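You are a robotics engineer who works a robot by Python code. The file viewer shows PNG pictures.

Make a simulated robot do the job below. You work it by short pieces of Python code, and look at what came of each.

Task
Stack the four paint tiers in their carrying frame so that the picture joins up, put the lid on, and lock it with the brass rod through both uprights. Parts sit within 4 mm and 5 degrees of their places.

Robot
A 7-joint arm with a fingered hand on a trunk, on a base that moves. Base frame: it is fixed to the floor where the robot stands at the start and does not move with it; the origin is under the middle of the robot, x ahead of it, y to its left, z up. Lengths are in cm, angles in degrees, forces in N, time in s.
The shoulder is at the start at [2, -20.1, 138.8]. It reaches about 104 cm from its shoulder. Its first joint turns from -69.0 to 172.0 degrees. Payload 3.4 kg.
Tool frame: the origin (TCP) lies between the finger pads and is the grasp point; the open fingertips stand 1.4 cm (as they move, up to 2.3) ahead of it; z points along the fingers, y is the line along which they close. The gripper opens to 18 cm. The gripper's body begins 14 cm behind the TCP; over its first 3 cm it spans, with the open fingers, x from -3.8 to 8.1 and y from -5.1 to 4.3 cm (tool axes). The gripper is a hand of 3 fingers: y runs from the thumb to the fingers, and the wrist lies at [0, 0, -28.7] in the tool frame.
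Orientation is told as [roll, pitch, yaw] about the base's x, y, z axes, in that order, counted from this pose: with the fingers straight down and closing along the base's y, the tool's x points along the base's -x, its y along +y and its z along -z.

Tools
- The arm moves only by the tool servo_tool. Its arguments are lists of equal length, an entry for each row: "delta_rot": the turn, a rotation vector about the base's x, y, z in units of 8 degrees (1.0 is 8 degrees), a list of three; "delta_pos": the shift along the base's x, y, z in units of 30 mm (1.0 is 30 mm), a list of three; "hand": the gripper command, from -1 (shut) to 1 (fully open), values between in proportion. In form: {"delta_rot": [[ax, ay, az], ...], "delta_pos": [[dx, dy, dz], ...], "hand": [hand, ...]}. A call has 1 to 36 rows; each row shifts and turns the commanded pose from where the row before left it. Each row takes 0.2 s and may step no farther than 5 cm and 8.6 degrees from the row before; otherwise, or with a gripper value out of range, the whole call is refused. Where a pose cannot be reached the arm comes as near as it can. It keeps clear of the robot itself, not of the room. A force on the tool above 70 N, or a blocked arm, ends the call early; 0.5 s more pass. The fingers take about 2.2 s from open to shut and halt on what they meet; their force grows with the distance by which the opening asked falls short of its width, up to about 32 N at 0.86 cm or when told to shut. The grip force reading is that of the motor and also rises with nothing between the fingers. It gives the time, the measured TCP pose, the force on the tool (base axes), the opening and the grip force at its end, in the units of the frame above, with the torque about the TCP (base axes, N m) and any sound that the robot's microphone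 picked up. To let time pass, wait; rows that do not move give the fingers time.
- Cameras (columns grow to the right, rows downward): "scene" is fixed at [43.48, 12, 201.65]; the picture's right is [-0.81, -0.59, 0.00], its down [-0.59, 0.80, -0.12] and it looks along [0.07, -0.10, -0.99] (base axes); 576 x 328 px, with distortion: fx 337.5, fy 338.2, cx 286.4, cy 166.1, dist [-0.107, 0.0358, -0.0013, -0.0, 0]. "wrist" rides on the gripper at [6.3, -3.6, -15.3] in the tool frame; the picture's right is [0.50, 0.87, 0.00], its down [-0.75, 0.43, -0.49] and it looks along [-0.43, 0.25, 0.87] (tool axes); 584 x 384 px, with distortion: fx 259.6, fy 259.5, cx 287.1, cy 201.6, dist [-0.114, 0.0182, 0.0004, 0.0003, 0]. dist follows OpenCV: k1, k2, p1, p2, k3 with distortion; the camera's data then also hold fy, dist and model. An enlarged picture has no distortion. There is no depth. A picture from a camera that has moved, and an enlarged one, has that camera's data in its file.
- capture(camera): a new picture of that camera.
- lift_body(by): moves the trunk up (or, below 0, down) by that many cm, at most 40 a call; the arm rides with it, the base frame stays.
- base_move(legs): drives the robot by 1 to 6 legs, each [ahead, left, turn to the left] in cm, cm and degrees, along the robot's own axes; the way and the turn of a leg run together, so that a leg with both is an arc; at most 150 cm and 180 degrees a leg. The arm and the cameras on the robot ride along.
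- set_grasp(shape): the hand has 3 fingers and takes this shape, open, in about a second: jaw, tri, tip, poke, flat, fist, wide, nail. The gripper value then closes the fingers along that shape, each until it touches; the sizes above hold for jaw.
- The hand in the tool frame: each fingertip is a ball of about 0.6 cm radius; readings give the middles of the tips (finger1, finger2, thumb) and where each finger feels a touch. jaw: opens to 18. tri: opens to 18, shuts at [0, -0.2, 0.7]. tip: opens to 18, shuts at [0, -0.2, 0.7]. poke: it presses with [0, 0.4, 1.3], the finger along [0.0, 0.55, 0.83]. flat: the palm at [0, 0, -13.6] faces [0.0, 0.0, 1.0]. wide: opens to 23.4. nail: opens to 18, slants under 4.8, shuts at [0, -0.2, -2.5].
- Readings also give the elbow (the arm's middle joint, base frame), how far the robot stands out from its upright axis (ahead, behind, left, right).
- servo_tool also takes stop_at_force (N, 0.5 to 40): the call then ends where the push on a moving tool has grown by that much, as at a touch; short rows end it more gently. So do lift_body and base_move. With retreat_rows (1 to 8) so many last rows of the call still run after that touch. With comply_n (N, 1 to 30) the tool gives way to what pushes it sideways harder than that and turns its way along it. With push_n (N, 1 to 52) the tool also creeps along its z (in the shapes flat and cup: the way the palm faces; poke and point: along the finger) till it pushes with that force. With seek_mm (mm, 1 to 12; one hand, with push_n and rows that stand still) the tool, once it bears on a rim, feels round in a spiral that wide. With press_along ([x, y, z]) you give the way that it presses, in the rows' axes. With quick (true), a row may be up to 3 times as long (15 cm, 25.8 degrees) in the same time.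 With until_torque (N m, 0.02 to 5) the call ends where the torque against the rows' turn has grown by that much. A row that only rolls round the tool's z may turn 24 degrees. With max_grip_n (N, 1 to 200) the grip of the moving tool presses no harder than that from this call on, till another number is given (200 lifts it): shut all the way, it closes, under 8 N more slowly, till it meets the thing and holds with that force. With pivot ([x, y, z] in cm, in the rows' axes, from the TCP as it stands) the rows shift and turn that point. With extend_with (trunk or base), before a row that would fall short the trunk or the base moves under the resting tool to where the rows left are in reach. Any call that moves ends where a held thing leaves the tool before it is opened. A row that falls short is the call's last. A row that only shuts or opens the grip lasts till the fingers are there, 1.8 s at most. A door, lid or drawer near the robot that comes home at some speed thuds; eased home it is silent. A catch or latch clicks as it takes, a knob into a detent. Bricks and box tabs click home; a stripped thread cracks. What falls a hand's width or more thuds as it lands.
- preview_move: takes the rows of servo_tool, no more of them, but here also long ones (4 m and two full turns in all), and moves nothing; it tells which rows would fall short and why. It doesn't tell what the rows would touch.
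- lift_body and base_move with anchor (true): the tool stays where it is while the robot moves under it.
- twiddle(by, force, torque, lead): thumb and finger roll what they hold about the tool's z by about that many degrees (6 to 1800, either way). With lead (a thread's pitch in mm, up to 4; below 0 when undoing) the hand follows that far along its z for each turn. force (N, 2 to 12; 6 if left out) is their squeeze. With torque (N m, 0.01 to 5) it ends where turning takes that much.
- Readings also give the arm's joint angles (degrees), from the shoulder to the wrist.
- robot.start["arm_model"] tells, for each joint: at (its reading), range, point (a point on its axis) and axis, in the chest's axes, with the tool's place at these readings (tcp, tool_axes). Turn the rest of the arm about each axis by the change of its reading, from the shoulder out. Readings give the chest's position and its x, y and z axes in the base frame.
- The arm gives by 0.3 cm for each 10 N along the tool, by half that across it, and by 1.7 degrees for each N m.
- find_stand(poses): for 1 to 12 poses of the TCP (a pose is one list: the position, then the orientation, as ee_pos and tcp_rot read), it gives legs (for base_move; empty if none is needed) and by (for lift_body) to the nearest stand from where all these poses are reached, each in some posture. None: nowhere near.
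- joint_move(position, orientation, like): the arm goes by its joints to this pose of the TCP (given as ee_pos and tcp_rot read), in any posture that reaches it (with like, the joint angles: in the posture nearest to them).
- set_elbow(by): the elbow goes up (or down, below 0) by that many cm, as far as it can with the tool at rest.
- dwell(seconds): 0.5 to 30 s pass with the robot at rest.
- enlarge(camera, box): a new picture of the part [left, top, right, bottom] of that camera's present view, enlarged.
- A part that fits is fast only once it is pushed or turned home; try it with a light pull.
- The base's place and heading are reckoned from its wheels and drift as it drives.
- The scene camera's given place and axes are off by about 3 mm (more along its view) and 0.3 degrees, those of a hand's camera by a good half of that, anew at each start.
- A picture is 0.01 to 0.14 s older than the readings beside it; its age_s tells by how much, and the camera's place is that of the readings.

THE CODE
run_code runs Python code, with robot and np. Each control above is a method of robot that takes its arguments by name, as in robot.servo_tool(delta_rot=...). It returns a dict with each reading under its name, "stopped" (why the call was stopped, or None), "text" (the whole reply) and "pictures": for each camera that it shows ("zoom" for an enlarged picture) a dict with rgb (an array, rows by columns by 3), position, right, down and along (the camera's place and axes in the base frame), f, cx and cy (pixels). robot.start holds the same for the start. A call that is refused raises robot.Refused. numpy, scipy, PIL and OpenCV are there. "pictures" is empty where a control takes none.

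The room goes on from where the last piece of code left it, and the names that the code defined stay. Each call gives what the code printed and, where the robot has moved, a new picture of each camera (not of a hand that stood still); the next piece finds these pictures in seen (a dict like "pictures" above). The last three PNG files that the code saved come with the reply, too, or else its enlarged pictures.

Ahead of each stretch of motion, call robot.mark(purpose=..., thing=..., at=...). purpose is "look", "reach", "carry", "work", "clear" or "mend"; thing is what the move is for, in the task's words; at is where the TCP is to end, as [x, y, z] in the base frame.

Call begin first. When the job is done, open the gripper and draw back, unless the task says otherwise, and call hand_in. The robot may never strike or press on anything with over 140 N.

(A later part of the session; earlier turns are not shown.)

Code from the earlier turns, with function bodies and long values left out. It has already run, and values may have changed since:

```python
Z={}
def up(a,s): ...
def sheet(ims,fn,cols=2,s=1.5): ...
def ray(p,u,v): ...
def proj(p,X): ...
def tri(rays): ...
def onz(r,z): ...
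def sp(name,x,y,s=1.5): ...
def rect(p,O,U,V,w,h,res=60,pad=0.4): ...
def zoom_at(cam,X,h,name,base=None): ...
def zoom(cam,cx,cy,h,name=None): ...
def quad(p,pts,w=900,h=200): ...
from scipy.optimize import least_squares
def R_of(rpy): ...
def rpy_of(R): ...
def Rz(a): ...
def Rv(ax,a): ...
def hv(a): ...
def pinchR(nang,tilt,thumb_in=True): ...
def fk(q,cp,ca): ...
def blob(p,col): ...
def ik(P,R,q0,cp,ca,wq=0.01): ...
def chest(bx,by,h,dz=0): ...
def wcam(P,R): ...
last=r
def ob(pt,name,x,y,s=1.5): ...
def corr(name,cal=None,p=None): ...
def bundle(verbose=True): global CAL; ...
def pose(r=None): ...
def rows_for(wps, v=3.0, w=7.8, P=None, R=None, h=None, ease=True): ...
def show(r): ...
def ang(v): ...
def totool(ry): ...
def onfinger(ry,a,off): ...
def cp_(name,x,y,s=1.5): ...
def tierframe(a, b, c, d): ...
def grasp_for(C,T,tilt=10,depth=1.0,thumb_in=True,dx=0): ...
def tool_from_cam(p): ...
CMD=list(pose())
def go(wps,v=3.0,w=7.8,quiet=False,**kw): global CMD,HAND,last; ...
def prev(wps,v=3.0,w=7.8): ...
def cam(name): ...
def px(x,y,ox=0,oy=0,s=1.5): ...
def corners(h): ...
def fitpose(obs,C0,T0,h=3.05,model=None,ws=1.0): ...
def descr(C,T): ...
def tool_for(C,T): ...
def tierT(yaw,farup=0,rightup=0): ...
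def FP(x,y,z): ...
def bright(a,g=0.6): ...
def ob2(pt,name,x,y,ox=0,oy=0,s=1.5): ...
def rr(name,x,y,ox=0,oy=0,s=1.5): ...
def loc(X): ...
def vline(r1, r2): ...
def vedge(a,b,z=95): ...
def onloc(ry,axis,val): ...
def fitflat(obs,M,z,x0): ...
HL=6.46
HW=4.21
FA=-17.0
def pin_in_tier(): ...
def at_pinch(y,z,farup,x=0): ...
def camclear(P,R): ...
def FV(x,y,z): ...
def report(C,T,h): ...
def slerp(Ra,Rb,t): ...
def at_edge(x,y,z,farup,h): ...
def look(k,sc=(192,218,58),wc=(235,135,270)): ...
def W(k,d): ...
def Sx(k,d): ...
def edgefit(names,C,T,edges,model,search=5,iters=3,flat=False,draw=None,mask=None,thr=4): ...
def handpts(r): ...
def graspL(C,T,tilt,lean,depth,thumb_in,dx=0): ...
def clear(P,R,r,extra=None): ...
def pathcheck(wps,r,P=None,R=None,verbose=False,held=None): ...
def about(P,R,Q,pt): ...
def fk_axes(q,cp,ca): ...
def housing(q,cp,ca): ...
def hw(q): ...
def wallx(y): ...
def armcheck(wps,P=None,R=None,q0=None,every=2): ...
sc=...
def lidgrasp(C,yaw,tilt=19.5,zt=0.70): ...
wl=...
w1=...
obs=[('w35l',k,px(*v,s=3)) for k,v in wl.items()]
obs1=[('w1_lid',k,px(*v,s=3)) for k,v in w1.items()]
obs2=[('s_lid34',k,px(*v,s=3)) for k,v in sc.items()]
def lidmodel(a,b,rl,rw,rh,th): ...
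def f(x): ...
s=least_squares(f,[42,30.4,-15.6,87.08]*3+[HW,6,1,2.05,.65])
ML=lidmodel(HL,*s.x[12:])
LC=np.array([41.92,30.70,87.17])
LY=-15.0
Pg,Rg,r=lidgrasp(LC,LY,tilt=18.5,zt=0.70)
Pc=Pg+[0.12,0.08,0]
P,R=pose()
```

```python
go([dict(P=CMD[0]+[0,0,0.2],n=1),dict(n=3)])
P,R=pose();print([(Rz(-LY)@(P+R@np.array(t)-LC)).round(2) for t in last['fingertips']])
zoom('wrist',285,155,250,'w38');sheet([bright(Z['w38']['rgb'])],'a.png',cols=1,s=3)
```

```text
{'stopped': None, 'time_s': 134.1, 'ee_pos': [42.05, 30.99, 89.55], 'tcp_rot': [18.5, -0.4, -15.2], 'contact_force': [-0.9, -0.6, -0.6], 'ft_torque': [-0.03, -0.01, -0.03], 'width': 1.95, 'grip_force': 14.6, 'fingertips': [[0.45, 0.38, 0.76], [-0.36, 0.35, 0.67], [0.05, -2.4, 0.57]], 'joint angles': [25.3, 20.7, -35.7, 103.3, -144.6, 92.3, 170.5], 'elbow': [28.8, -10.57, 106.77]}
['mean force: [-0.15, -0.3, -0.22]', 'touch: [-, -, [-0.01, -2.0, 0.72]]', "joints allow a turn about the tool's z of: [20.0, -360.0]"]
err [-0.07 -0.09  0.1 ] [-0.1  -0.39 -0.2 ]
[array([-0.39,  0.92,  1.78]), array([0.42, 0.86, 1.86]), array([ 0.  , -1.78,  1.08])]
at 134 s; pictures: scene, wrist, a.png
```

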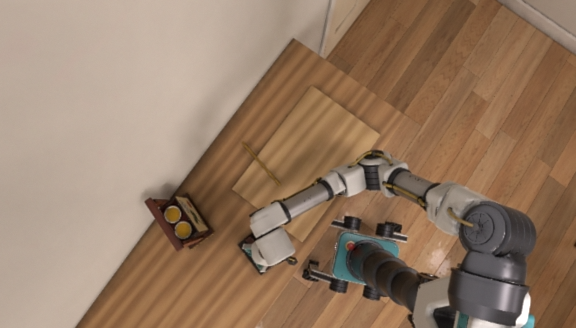

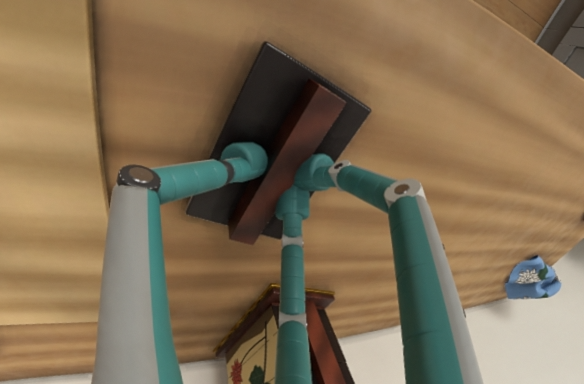

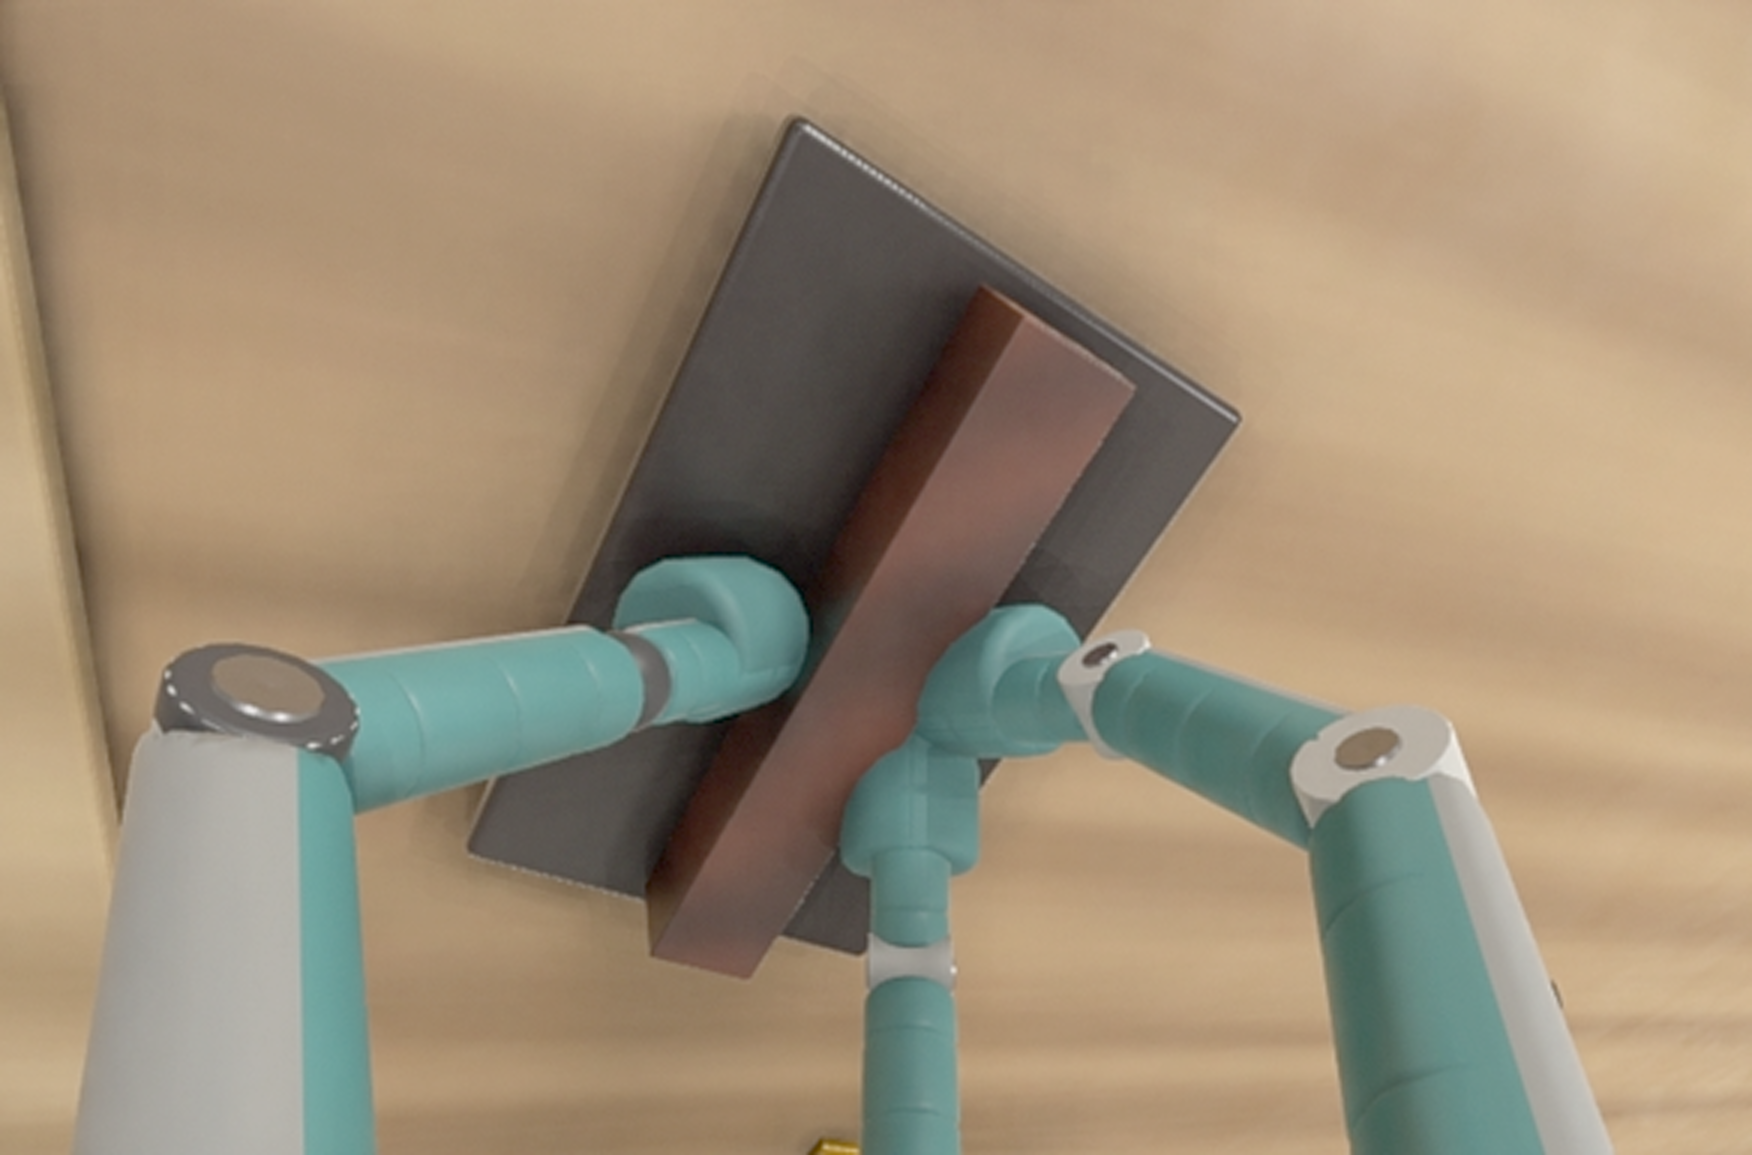

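```python
wl={'l1':(797,118),'l2':(1244,418),'l0':(465,853),'k1':(1023,313),'k2':(1138,386),'k3':(750,979),'k0':(652,954),'kb1':(982,285),'kb0':(647,886)}
C,T=fitpose([('w38',k,px(*v,s=3)) for k,v in wl.items()],LC,Rz(LY),model=ML);print(descr(C,T))
wl7={'l1':(806,121),'l2':(1236,418),'l0':(465,855),'k1':(1035,323),'k2':(1142,396),'k3':(753,975),'k0':(658,953),'kb1':(987,289),'kb0':(646,886),'l3':(858,948)}
C7,T7=fitpose([('w37',k,px(*v,s=3)) for k,v in wl7.items()],LC,Rz(LY),model=ML);print(descr(C7,T7))
P,R=pose();HELD=(R.T@(C-P),R.T@T);print(HELD[0])
# yellow top, wrist measure from w34 & scene s35
for k,v in {'n-left':(799,217),'f-left':(1077,388),'f-right':(728,801),'n-right':(446,781)}.items(): print(k,onloc(rr('w34',*v,s=3),2,13.4))
Cy,Ty=fitpose(W(34,{'a':(799,217),'b':(1077,388),'c':(728,801),'d':(446,781)}),FP(0,0,13.4),Rz(FA),model={'a':[-HL,-HW,0],'b':[-HL,HW,0],'c':[HL,HW,0],'d':[HL,-HW,0]});print(descr(Cy,Ty),loc(Cy))
for k,v in {'n-left':(1208,644),'n-right':(803,49)}.items(): print(k,onloc(rr('s35',*v,s=3),2,13.4))
```

```text
fit rms 0.035 max 0.059
C [41.74 30.57 87.15] yaw -14.6  far-up 3.4  right-up 0.3
fit rms 0.044 max 0.101
C [41.79 30.65 87.05] yaw -14.9  far-up 0.1  right-up -0.3
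[ 0.2  -1.22  2.12]
n-left [-6.18 -4.26 13.4 ]
f-left [-6.28  4.22 13.4 ]
f-right [ 6.75  4.29 13.4 ]
n-right [ 6.89 -4.16 13.4 ]
fit rms 0.002 max 0.004
C [ 67.08  36.69 100.99] yaw -16.4  far-up -0.3  right-up -0.2 [ 0.23 -0.12 13.54]
n-left [-6.36 -4.46 13.4 ]
n-right [ 6.44 -4.45 13.4 ]
at 134 s; pictures: none, as the robot has not moved
```

```python
ZY=13.48;TH=0.7;FT=0.6
def lid_at(x,y,zgap,farup,yaw=-16.8):
    # foot underside zgap over the near rim
    T=tierT(yaw,farup);zc=ZY+zgap+TH+FT+(y+HW)*np.tan(np.radians(farup))
    return tool_for(FP(x,y,zc),T)
for fu in(0,2,3.4,5):
    for yc in(-3.4,-3.0,-2.6):
        P,R=lid_at(0.15,yc,0,fu);print(fu,yc,'held',clear(P,R,0.8)['bar'],'open',clear(P+FV(0,-.3,0),R,2.45)['bar'],clear(P+FV(0,-.3,0),R,2.45)['upN'])
Pa,Ra=lid_at(0.15,-7.2,0.6,3.0)
P0=CMD[0]
wps=[dict(P=P0+[0,0,1.0],n=2),dict(P=P0+[0.5,0,4],n=2),dict(P=Pa+FV(-12,-5.5,-3),n=4),dict(P=Pa+FV(-3,-3,0.5),R=Ra,n=4),dict(P=Pa+FV(-0.4,-1.2,0.2),n=2),dict(P=Pa,n=2)]
pathcheck(wps,1.0);armcheck(wps);prev(wps)
```

```text
0 -3.4 held 0.09 open -0.16 1.37
0 -3.0 held -0.31 open -0.56 1.35
0 -2.6 held -0.71 open -0.89 1.35
2 -3.4 held 0.36 open 0.1 1.46
2 -3.0 held -0.04 open -0.3 1.39
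2 -2.6 held -0.44 open -0.7 1.38
3.4 -3.4 held 0.52 open 0.29 1.54
3.4 -3.0 held 0.13 open -0.11 1.44
3.4 -2.6 held -0.26 open -0.51 1.41
5 -3.4 held 0.7 open 0.44 1.63
5 -3.0 held 0.3 open 0.06 1.51
5 -2.6 held -0.09 open -0.3 1.45
{'bar': (4.11, 15), 'upN': (4.76, 15), 'upF': (4.58, 15), 'wall': (7.18, 15)} max step 3.28 0.6 16
housing/q7/err [(1, 28.1, 169, 0.0), (3, 27.5, 170, 0.0), (5, 22.9, 167, 0.0), (7, 18.3, 163, 0.0), (9, 14.1, 160, 0.0), (11, 9.9, 156, 0.0), (13, 7.3, 152, 0.0), (15, 6.6, 151, 0.0)] [  54.   19.  -26.   69. -136.   98.  152.]
16 rows
every row is in reach
fingertips at the last pose, as now bent (base frame): [[65.0, 31.1, 104.6], [65.7, 30.9, 104.6], [64.6, 28.4, 103.8]]
at 134 s; pictures: scene, wrist
```

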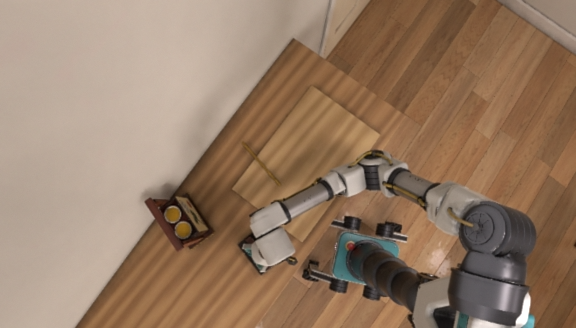

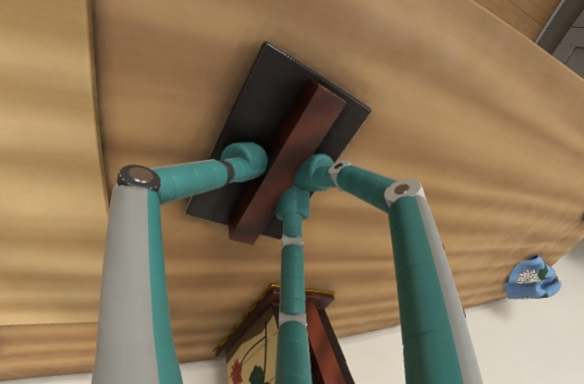

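```python
robot.mark(purpose='carry',thing='lid',at=[float(x) for x in lid_at(0.15,-3.3,0,4)[0]])
go(wps)
look(39,sc=(190,220,56),wc=(320,170,280))
```

```text
{'stopped': None, 'time_s': 138.0, 'ee_pos': [65.2, 30.52, 105.23], 'tcp_rot': [18.3, -0.8, -17.4], 'contact_force': [-0.1, -0.3, -2.4], 'ft_torque': [0.02, -0.02, -0.01], 'width': 1.95, 'grip_force': 14.1, 'fingertips': [[0.45, 0.38, 0.76], [-0.36, 0.35, 0.67], [0.05, -2.4, 0.57]], 'joint angles': [54.0, 18.4, -27.0, 71.2, -136.2, 98.4, 153.3], 'elbow': [41.1, -4.02, 119.63]}
['touch: [-, -, [0.01, -1.98, 0.68]]', "joints allow a turn about the tool's z of: [30.0, -330.0]"]
err [-0.07  0.15  0.16] [ 0.02 -0.69 -0.04]
at 138 s; pictures: scene, wrist, a.png, b.png
```

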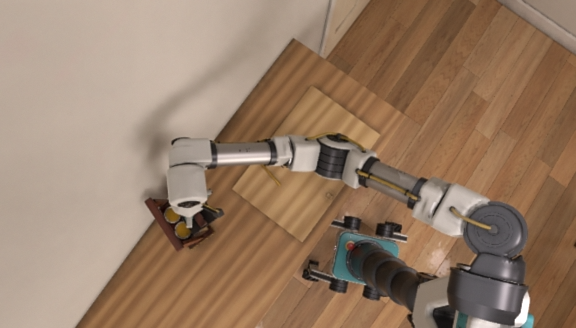

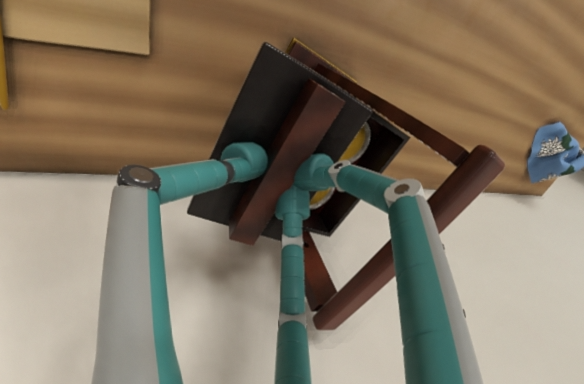

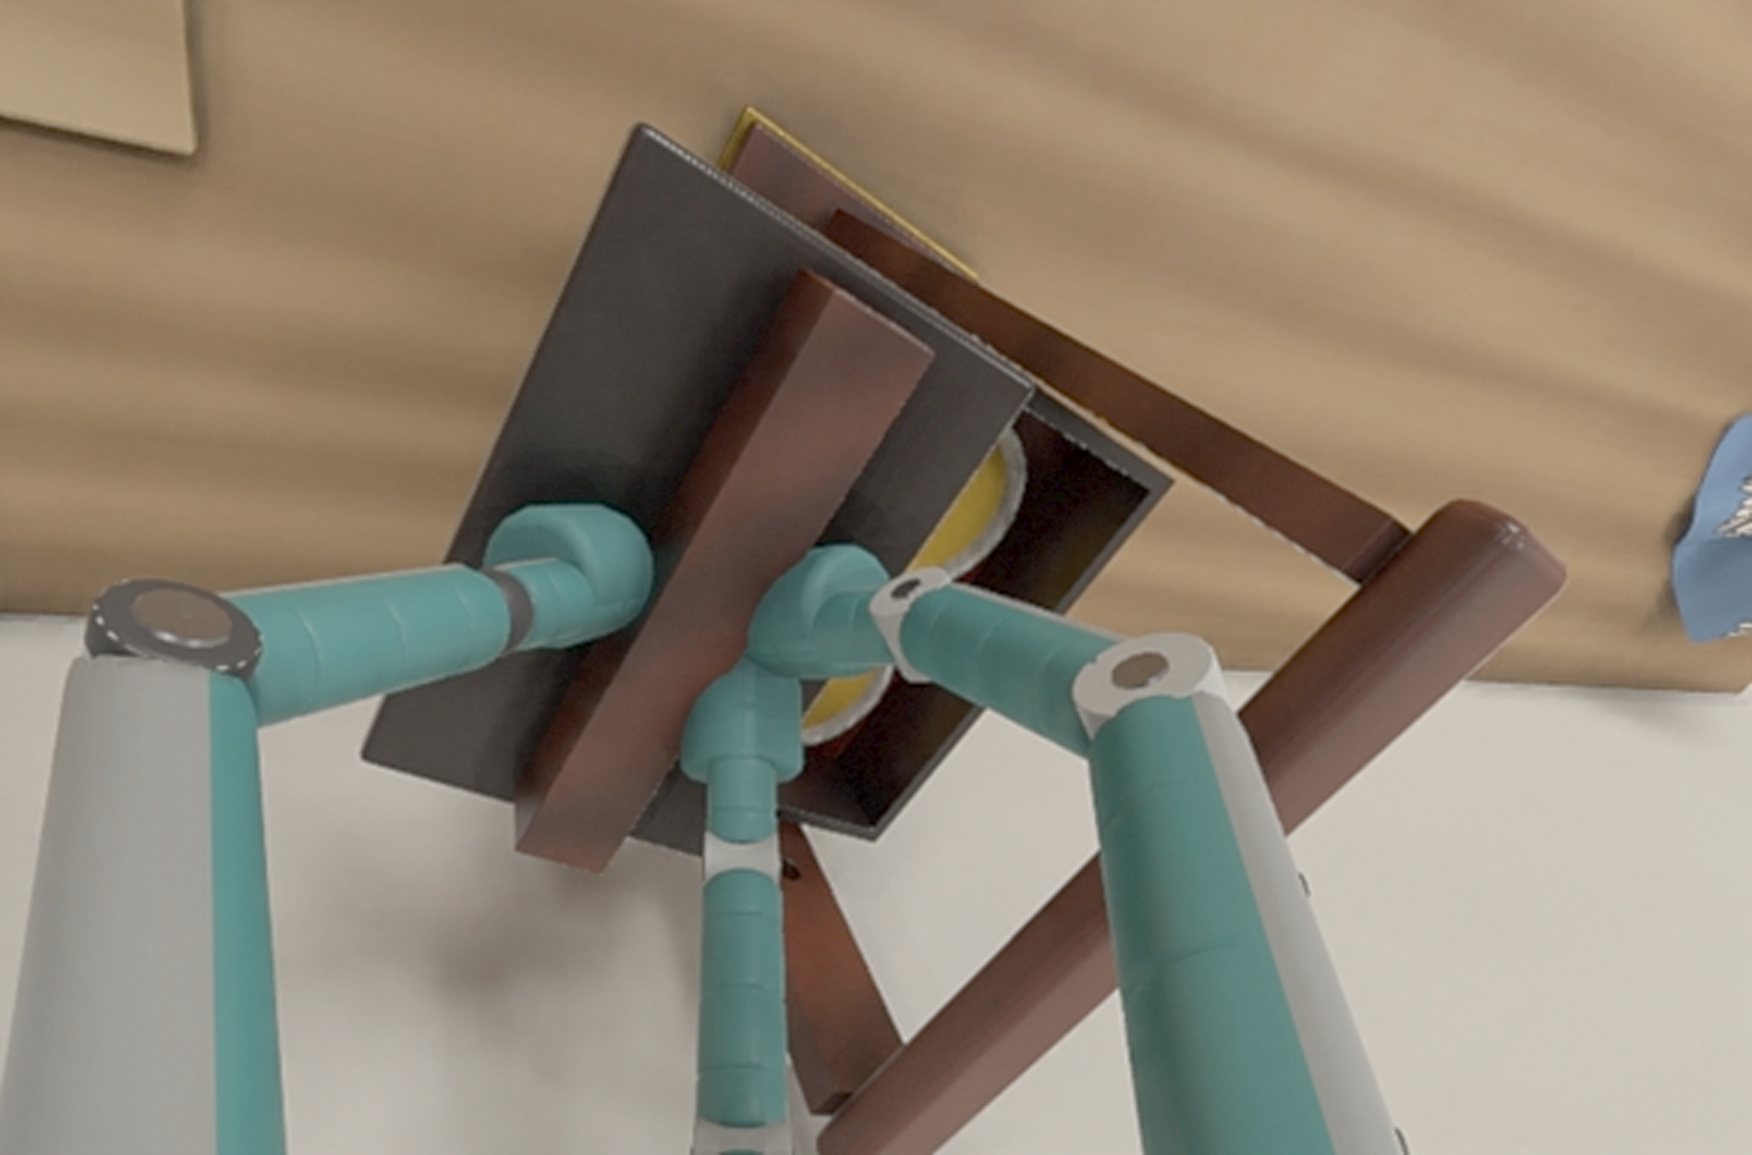

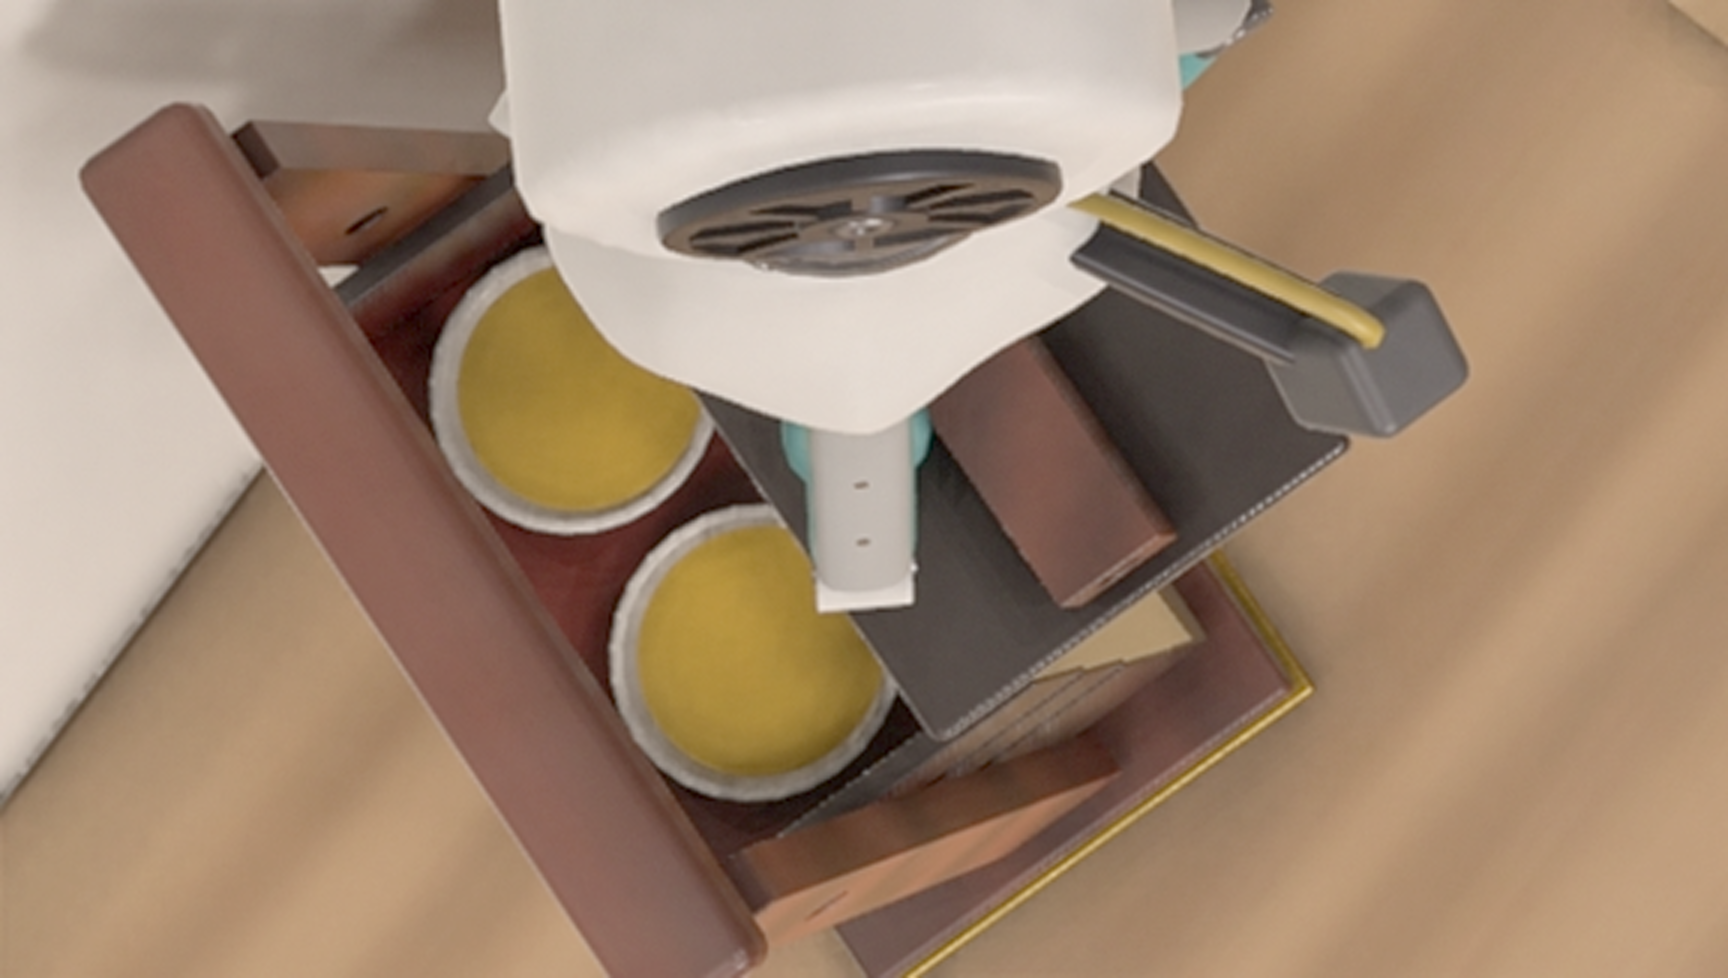

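```python
P,R=pose();Cp,Tp=P+R@HELD[0],R@HELD[1];print('pred',descr(Cp,Tp),loc(Cp))
wl={'l1':(640,122),'l2':(1038,388),'l0':(359,757),'k1':(836,286),'k2':(936,353),'k3':(603,873),'k0':(516,850),'kb1':(802,267)}
C,T=fitpose(W(39,wl),Cp,Tp,model=ML);print(descr(C,T),loc(C))
for k in('l0','l1','l2','l3'): print(k,loc(C+T@ML[k]))
for k,v in {'f-left':(1175,482),'f-right':(875,841)}.items(): print('yellow',k,onloc(rr('w39',*v,s=3),2,13.48))
for v in [(1357,582),(1230,497),(1110,417)]: print('upright inner edge',onloc(rr('w39',*v,s=3),1,1.42),onloc(rr('w39',*v,s=3),1,-1.42))
print('far hole',onloc(rr('w39',790,869,s=3),0,6.85))
print('scene l2',onloc(rr('s39',941,741,s=3),2,loc(C+T@ML['l2'])[2]),'l1',onloc(rr('s39',1350,443,s=3),2,loc(C+T@ML['l1'])[2]))
print('scene upright inner edge',[onloc(rr('s39',*v,s=3),1,-1.42-.2) for v in[(745,850),(1075,735)]])
zoom('wrist',345,130,80,'w39z');sheet([bright(Z['w39z']['rgb'])],'a.png',cols=1,s=3)
```

```text
pred C [ 64.89  30.1  102.83] yaw -16.8  far-up 3.2  right-up 0.7 [ 0.07 -7.07 15.38]
fit rms 0.041 max 0.076
C [ 64.98  29.96 102.9 ] yaw -16.7  far-up 6.1  right-up 0.7 [ 0.19 -7.17 15.45]
l0 [  6.68 -11.28  15.09]
l1 [ -6.24 -11.36  14.94]
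l2 [-6.3  -3.06 15.82]
l3 [ 6.62 -2.99 15.97]
yellow f-left [-6.25  3.97 13.48]
yellow f-right [ 6.5   3.94 13.48]
upright inner edge [-6.51  1.42 20.51] [-6.45 -1.42 22.31]
upright inner edge [-6.56  1.42 17.2 ] [-6.49 -1.42 19.58]
upright inner edge [-6.61  1.42 12.99] [-6.53 -1.42 16.1 ]
far hole [ 6.85  0.18 15.24]
scene l2 [-6.49 -3.22 15.82] l1 [ -6.35 -11.51  14.94]
scene upright inner edge [array([-6.7 , -1.62, 22.61]), array([-6.63, -1.62,  1.97])]
at 138 s; pictures: a.png
```

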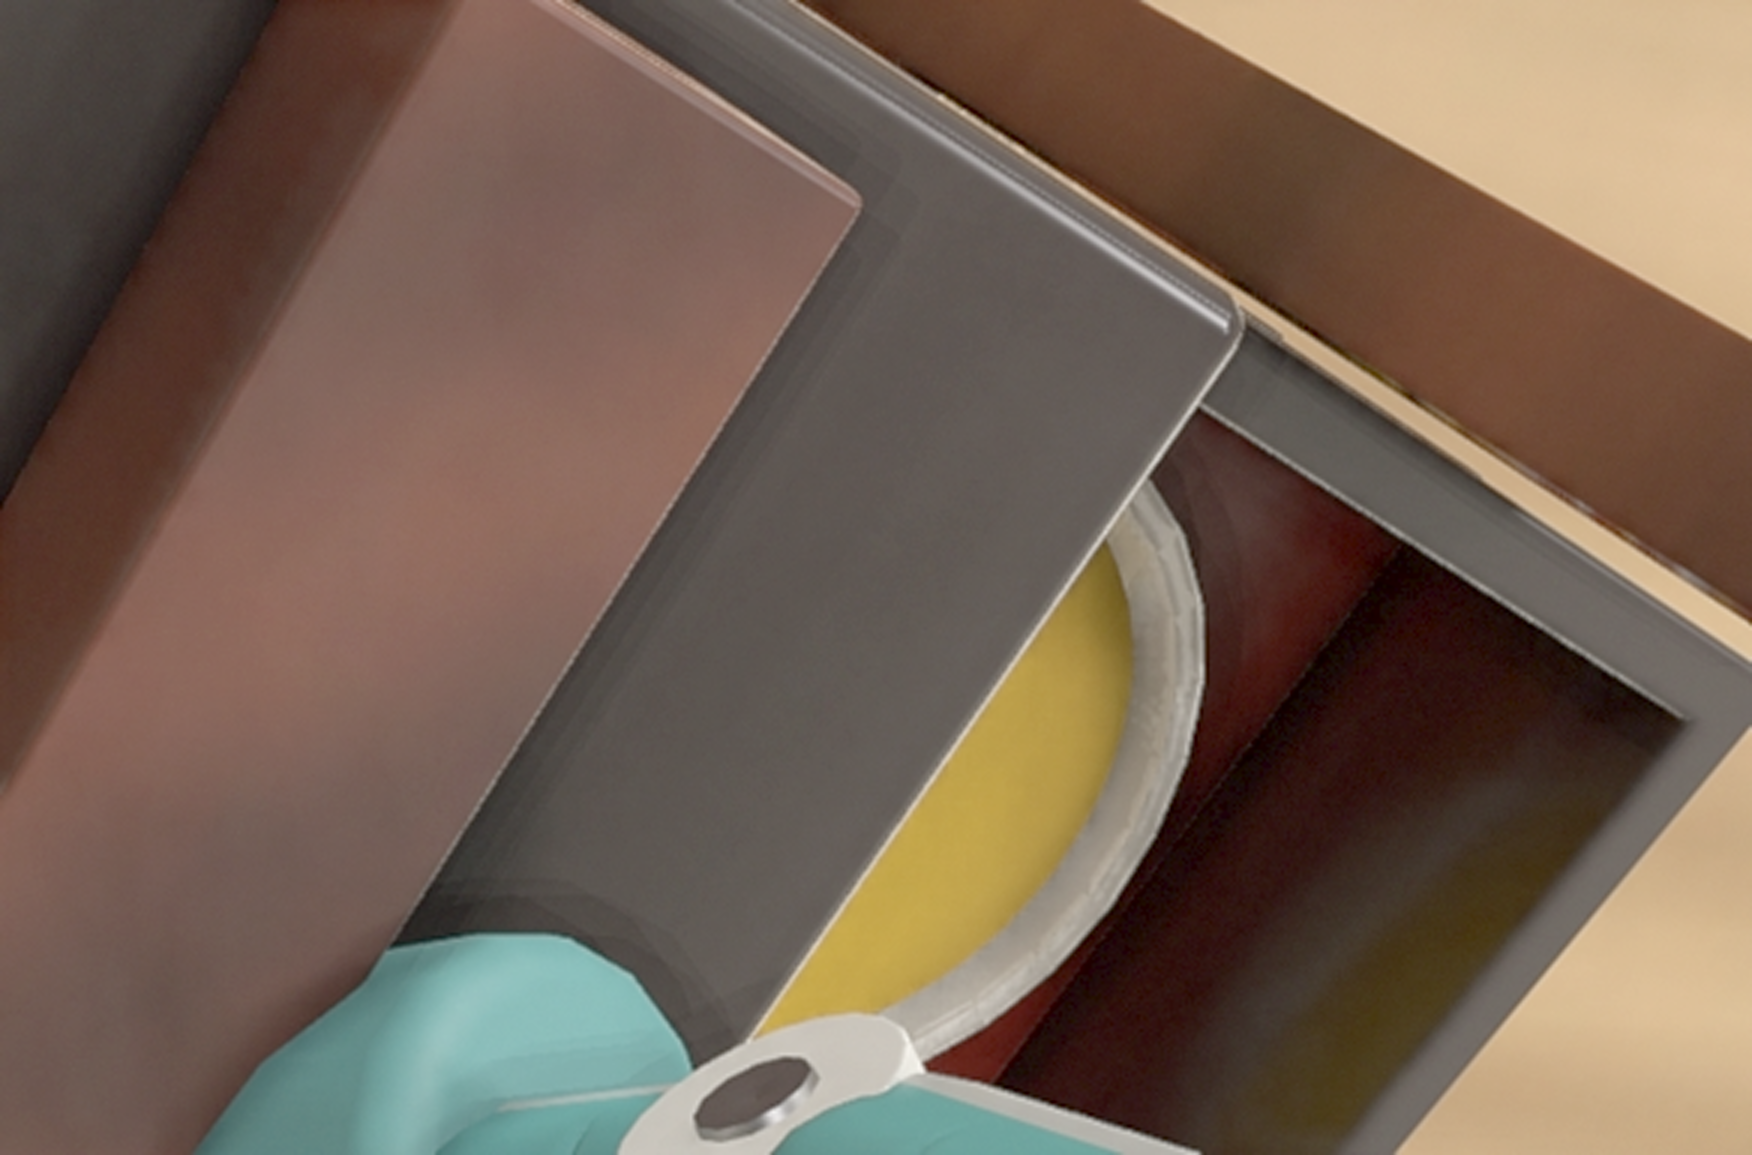

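```python
P,R=pose();HELD=(R.T@(C-P),R.T@T)
Pc,Rc=about(CMD[0],CMD[1],Rv(FV(0,1,0),0.5),HELD[0])
dy=3.8
Pn=Pc+FV(0.04,dy,-0.25)
print(clear(P+FV(0.04,dy,-0.25),R,0.8),clear(P+FV(0.04,dy-.3,-0.7),R,2.45))
go([dict(P=Pc+FV(0.04,1.0,0),R=Rc,n=2),dict(P=Pc+FV(0.04,dy-0.5,-0.05),n=5),dict(P=Pn,n=2),dict(P=Pn+FV(0,0,-0.45),n=3)],stop_at_force=2.5)
look(40,sc=(190,220,56),wc=(320,170,280))
P,R=pose();Cp,Tp=P+R@HELD[0],R@HELD[1];print('pred',descr(Cp,Tp),loc(Cp))
```

```text
{'bar': 0.31, 'upN': 2.27, 'upF': 2.16, 'wall': 6.25} {'bar': 0.13, 'upN': 1.31, 'upF': 1.22, 'wall': 5.47}
{'stopped': None, 'time_s': 140.8, 'ee_pos': [66.25, 34.02, 104.53], 'tcp_rot': [18.1, -0.1, -17.5], 'contact_force': [-0.6, 0.7, -1.7], 'ft_torque': [0.02, 0.0, 0.02], 'width': 1.95, 'grip_force': 14.3, 'fingertips': [[0.45, 0.38, 0.76], [-0.36, 0.35, 0.67], [0.05, -2.4, 0.57]], 'joint angles': [57.4, 14.0, -28.2, 62.6, -137.9, 95.2, 151.9], 'elbow': [41.6, -0.15, 120.65]}
['touch: [-, -, [-0.02, -2.02, 0.65]]', "joints allow a turn about the tool's z of: [30.0, -330.0]"]
err [-0.19  0.03  0.16] [-0.11 -0.44 -0.14]
pred C [ 66.    33.47 102.21] yaw -16.8  far-up 5.9  right-up -0.0 [ 0.14 -3.53 14.76]
at 141 s; pictures: scene, wrist, a.png, b.png
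```

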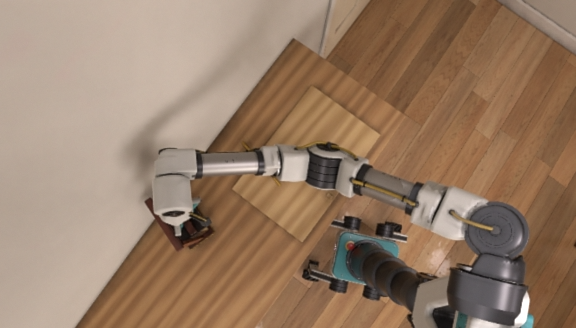

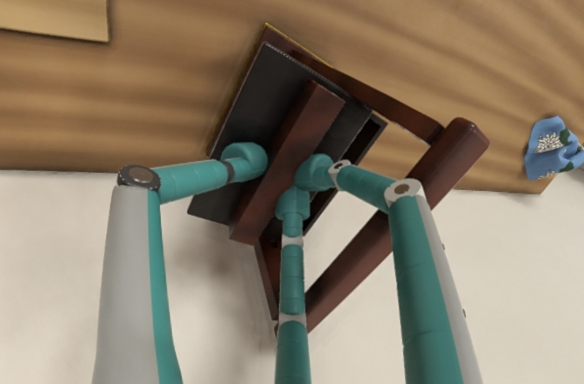

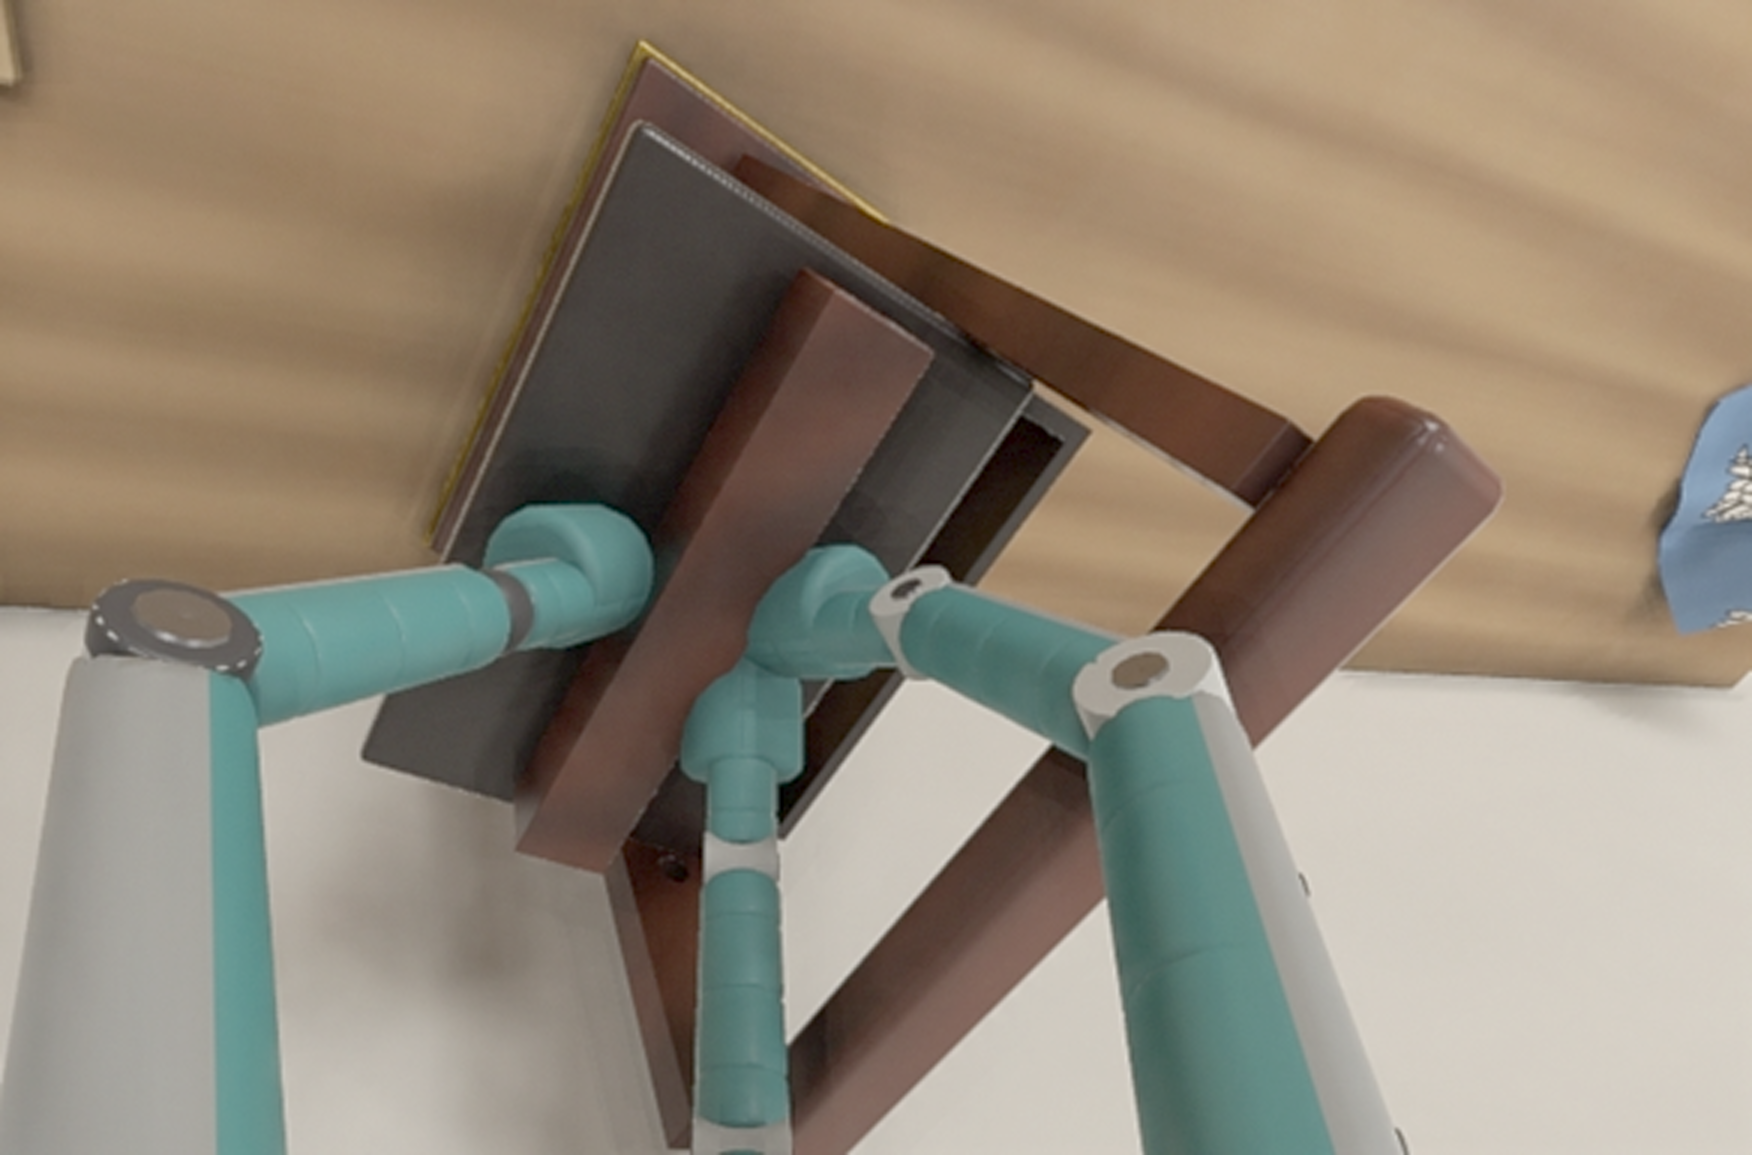

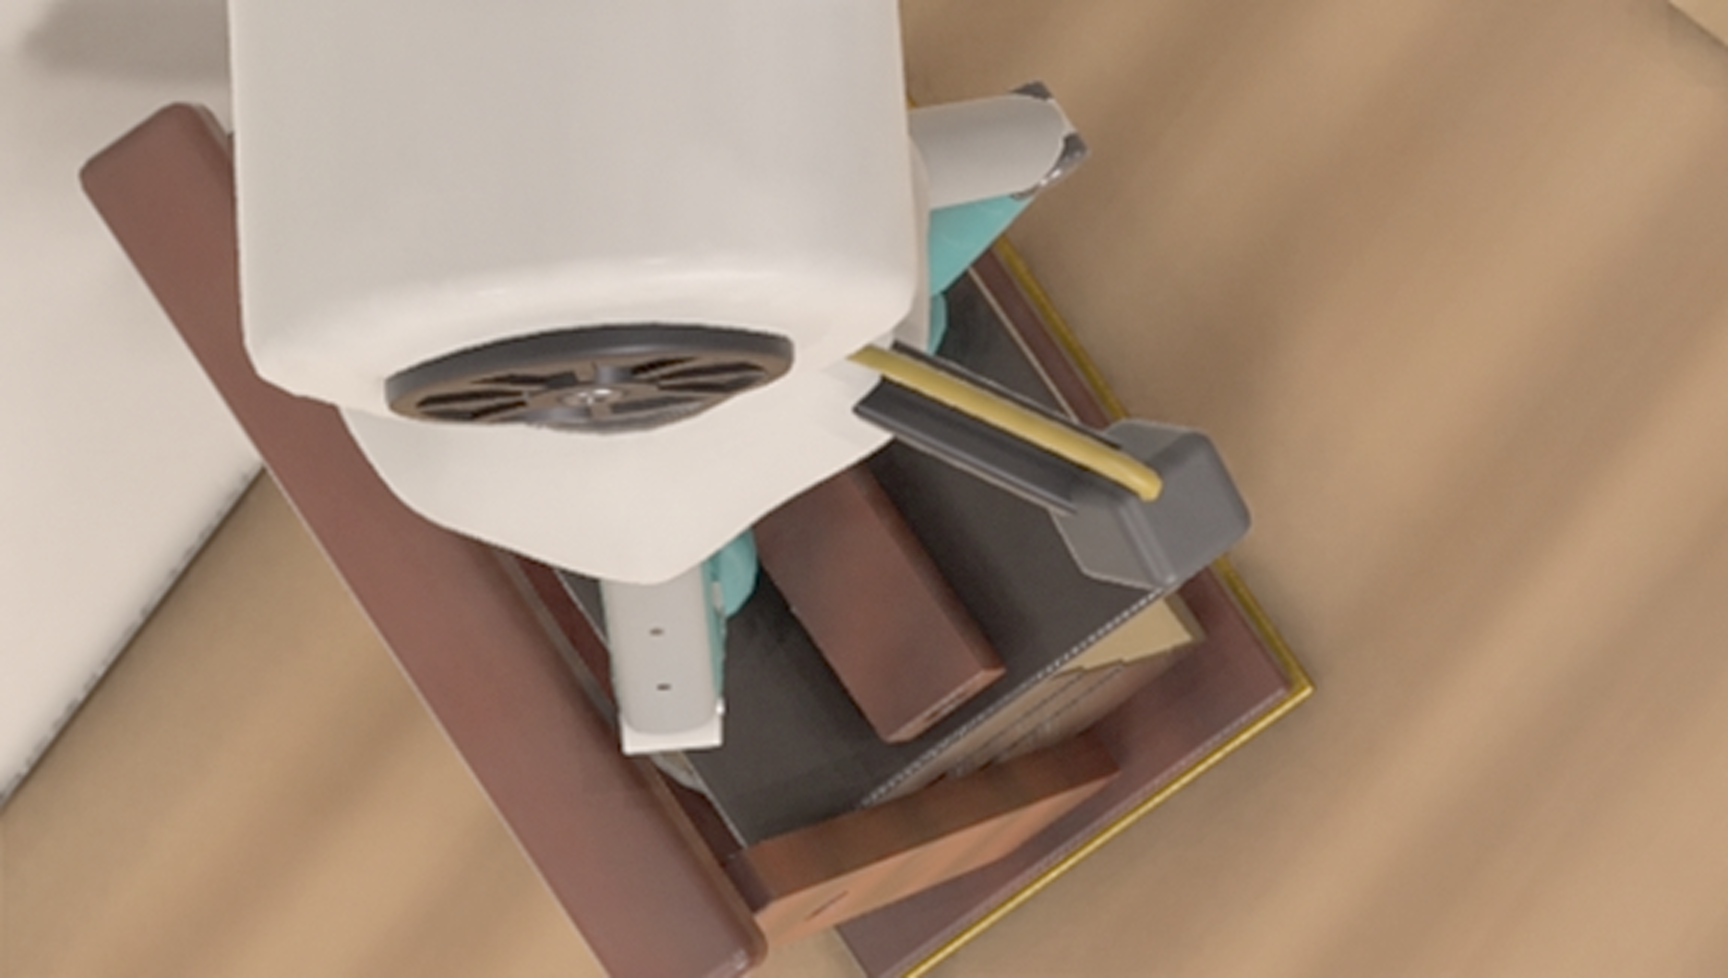

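```python
go([dict(P=CMD[0]+FV(0.08,0.08,-0.1),n=1),dict(P=CMD[0]+FV(0.08,0.08,-0.6),n=5)],stop_at_force=1.5)
zoom('wrist',350,125,80,'w41z');zoom('wrist',320,170,280,'w41');sheet([bright(Z['w41z']['rgb'])],'a.png',cols=1,s=3)
P,R=pose();Cp,Tp=P+R@HELD[0],R@HELD[1];print('pred',descr(Cp,Tp),loc(Cp))
```

```text
{'stopped': "stopped in row 4: the force on the tool changed by as much as was asked; the commanded pose now lies on the row's line, as far along as the tool got", 'time_s': 142.2, 'ee_pos': [66.39, 34.13, 104.4], 'tcp_rot': [18.0, 0.0, -17.4], 'contact_force': [0.0, -0.1, -0.5], 'ft_torque': [0.0, 0.0, -0.03], 'width': 1.96, 'grip_force': 13.9, 'fingertips': [[0.45, 0.38, 0.76], [-0.36, 0.35, 0.67], [0.02, -2.27, 0.6]], 'joint angles': [57.5, 13.9, -28.3, 62.1, -137.9, 95.1, 151.7], 'elbow': [41.42, -0.62, 120.93]}
['touch: [-, -, [0.04, -2.0, 0.74]]', "joints allow a turn about the tool's z of: [30.0, -330.0]", "stopped in row 4: the force on the tool changed by as much as was asked; the commanded pose now lies on the row's line, as far along as the tool got"]
err [0. 0. 0.] [0. 0. 0.]
pred C [ 66.13  33.57 102.08] yaw -16.7  far-up 5.8  right-up -0.1 [ 0.24 -3.38 14.63]
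at 142 s; pictures: scene, wrist, a.png
```

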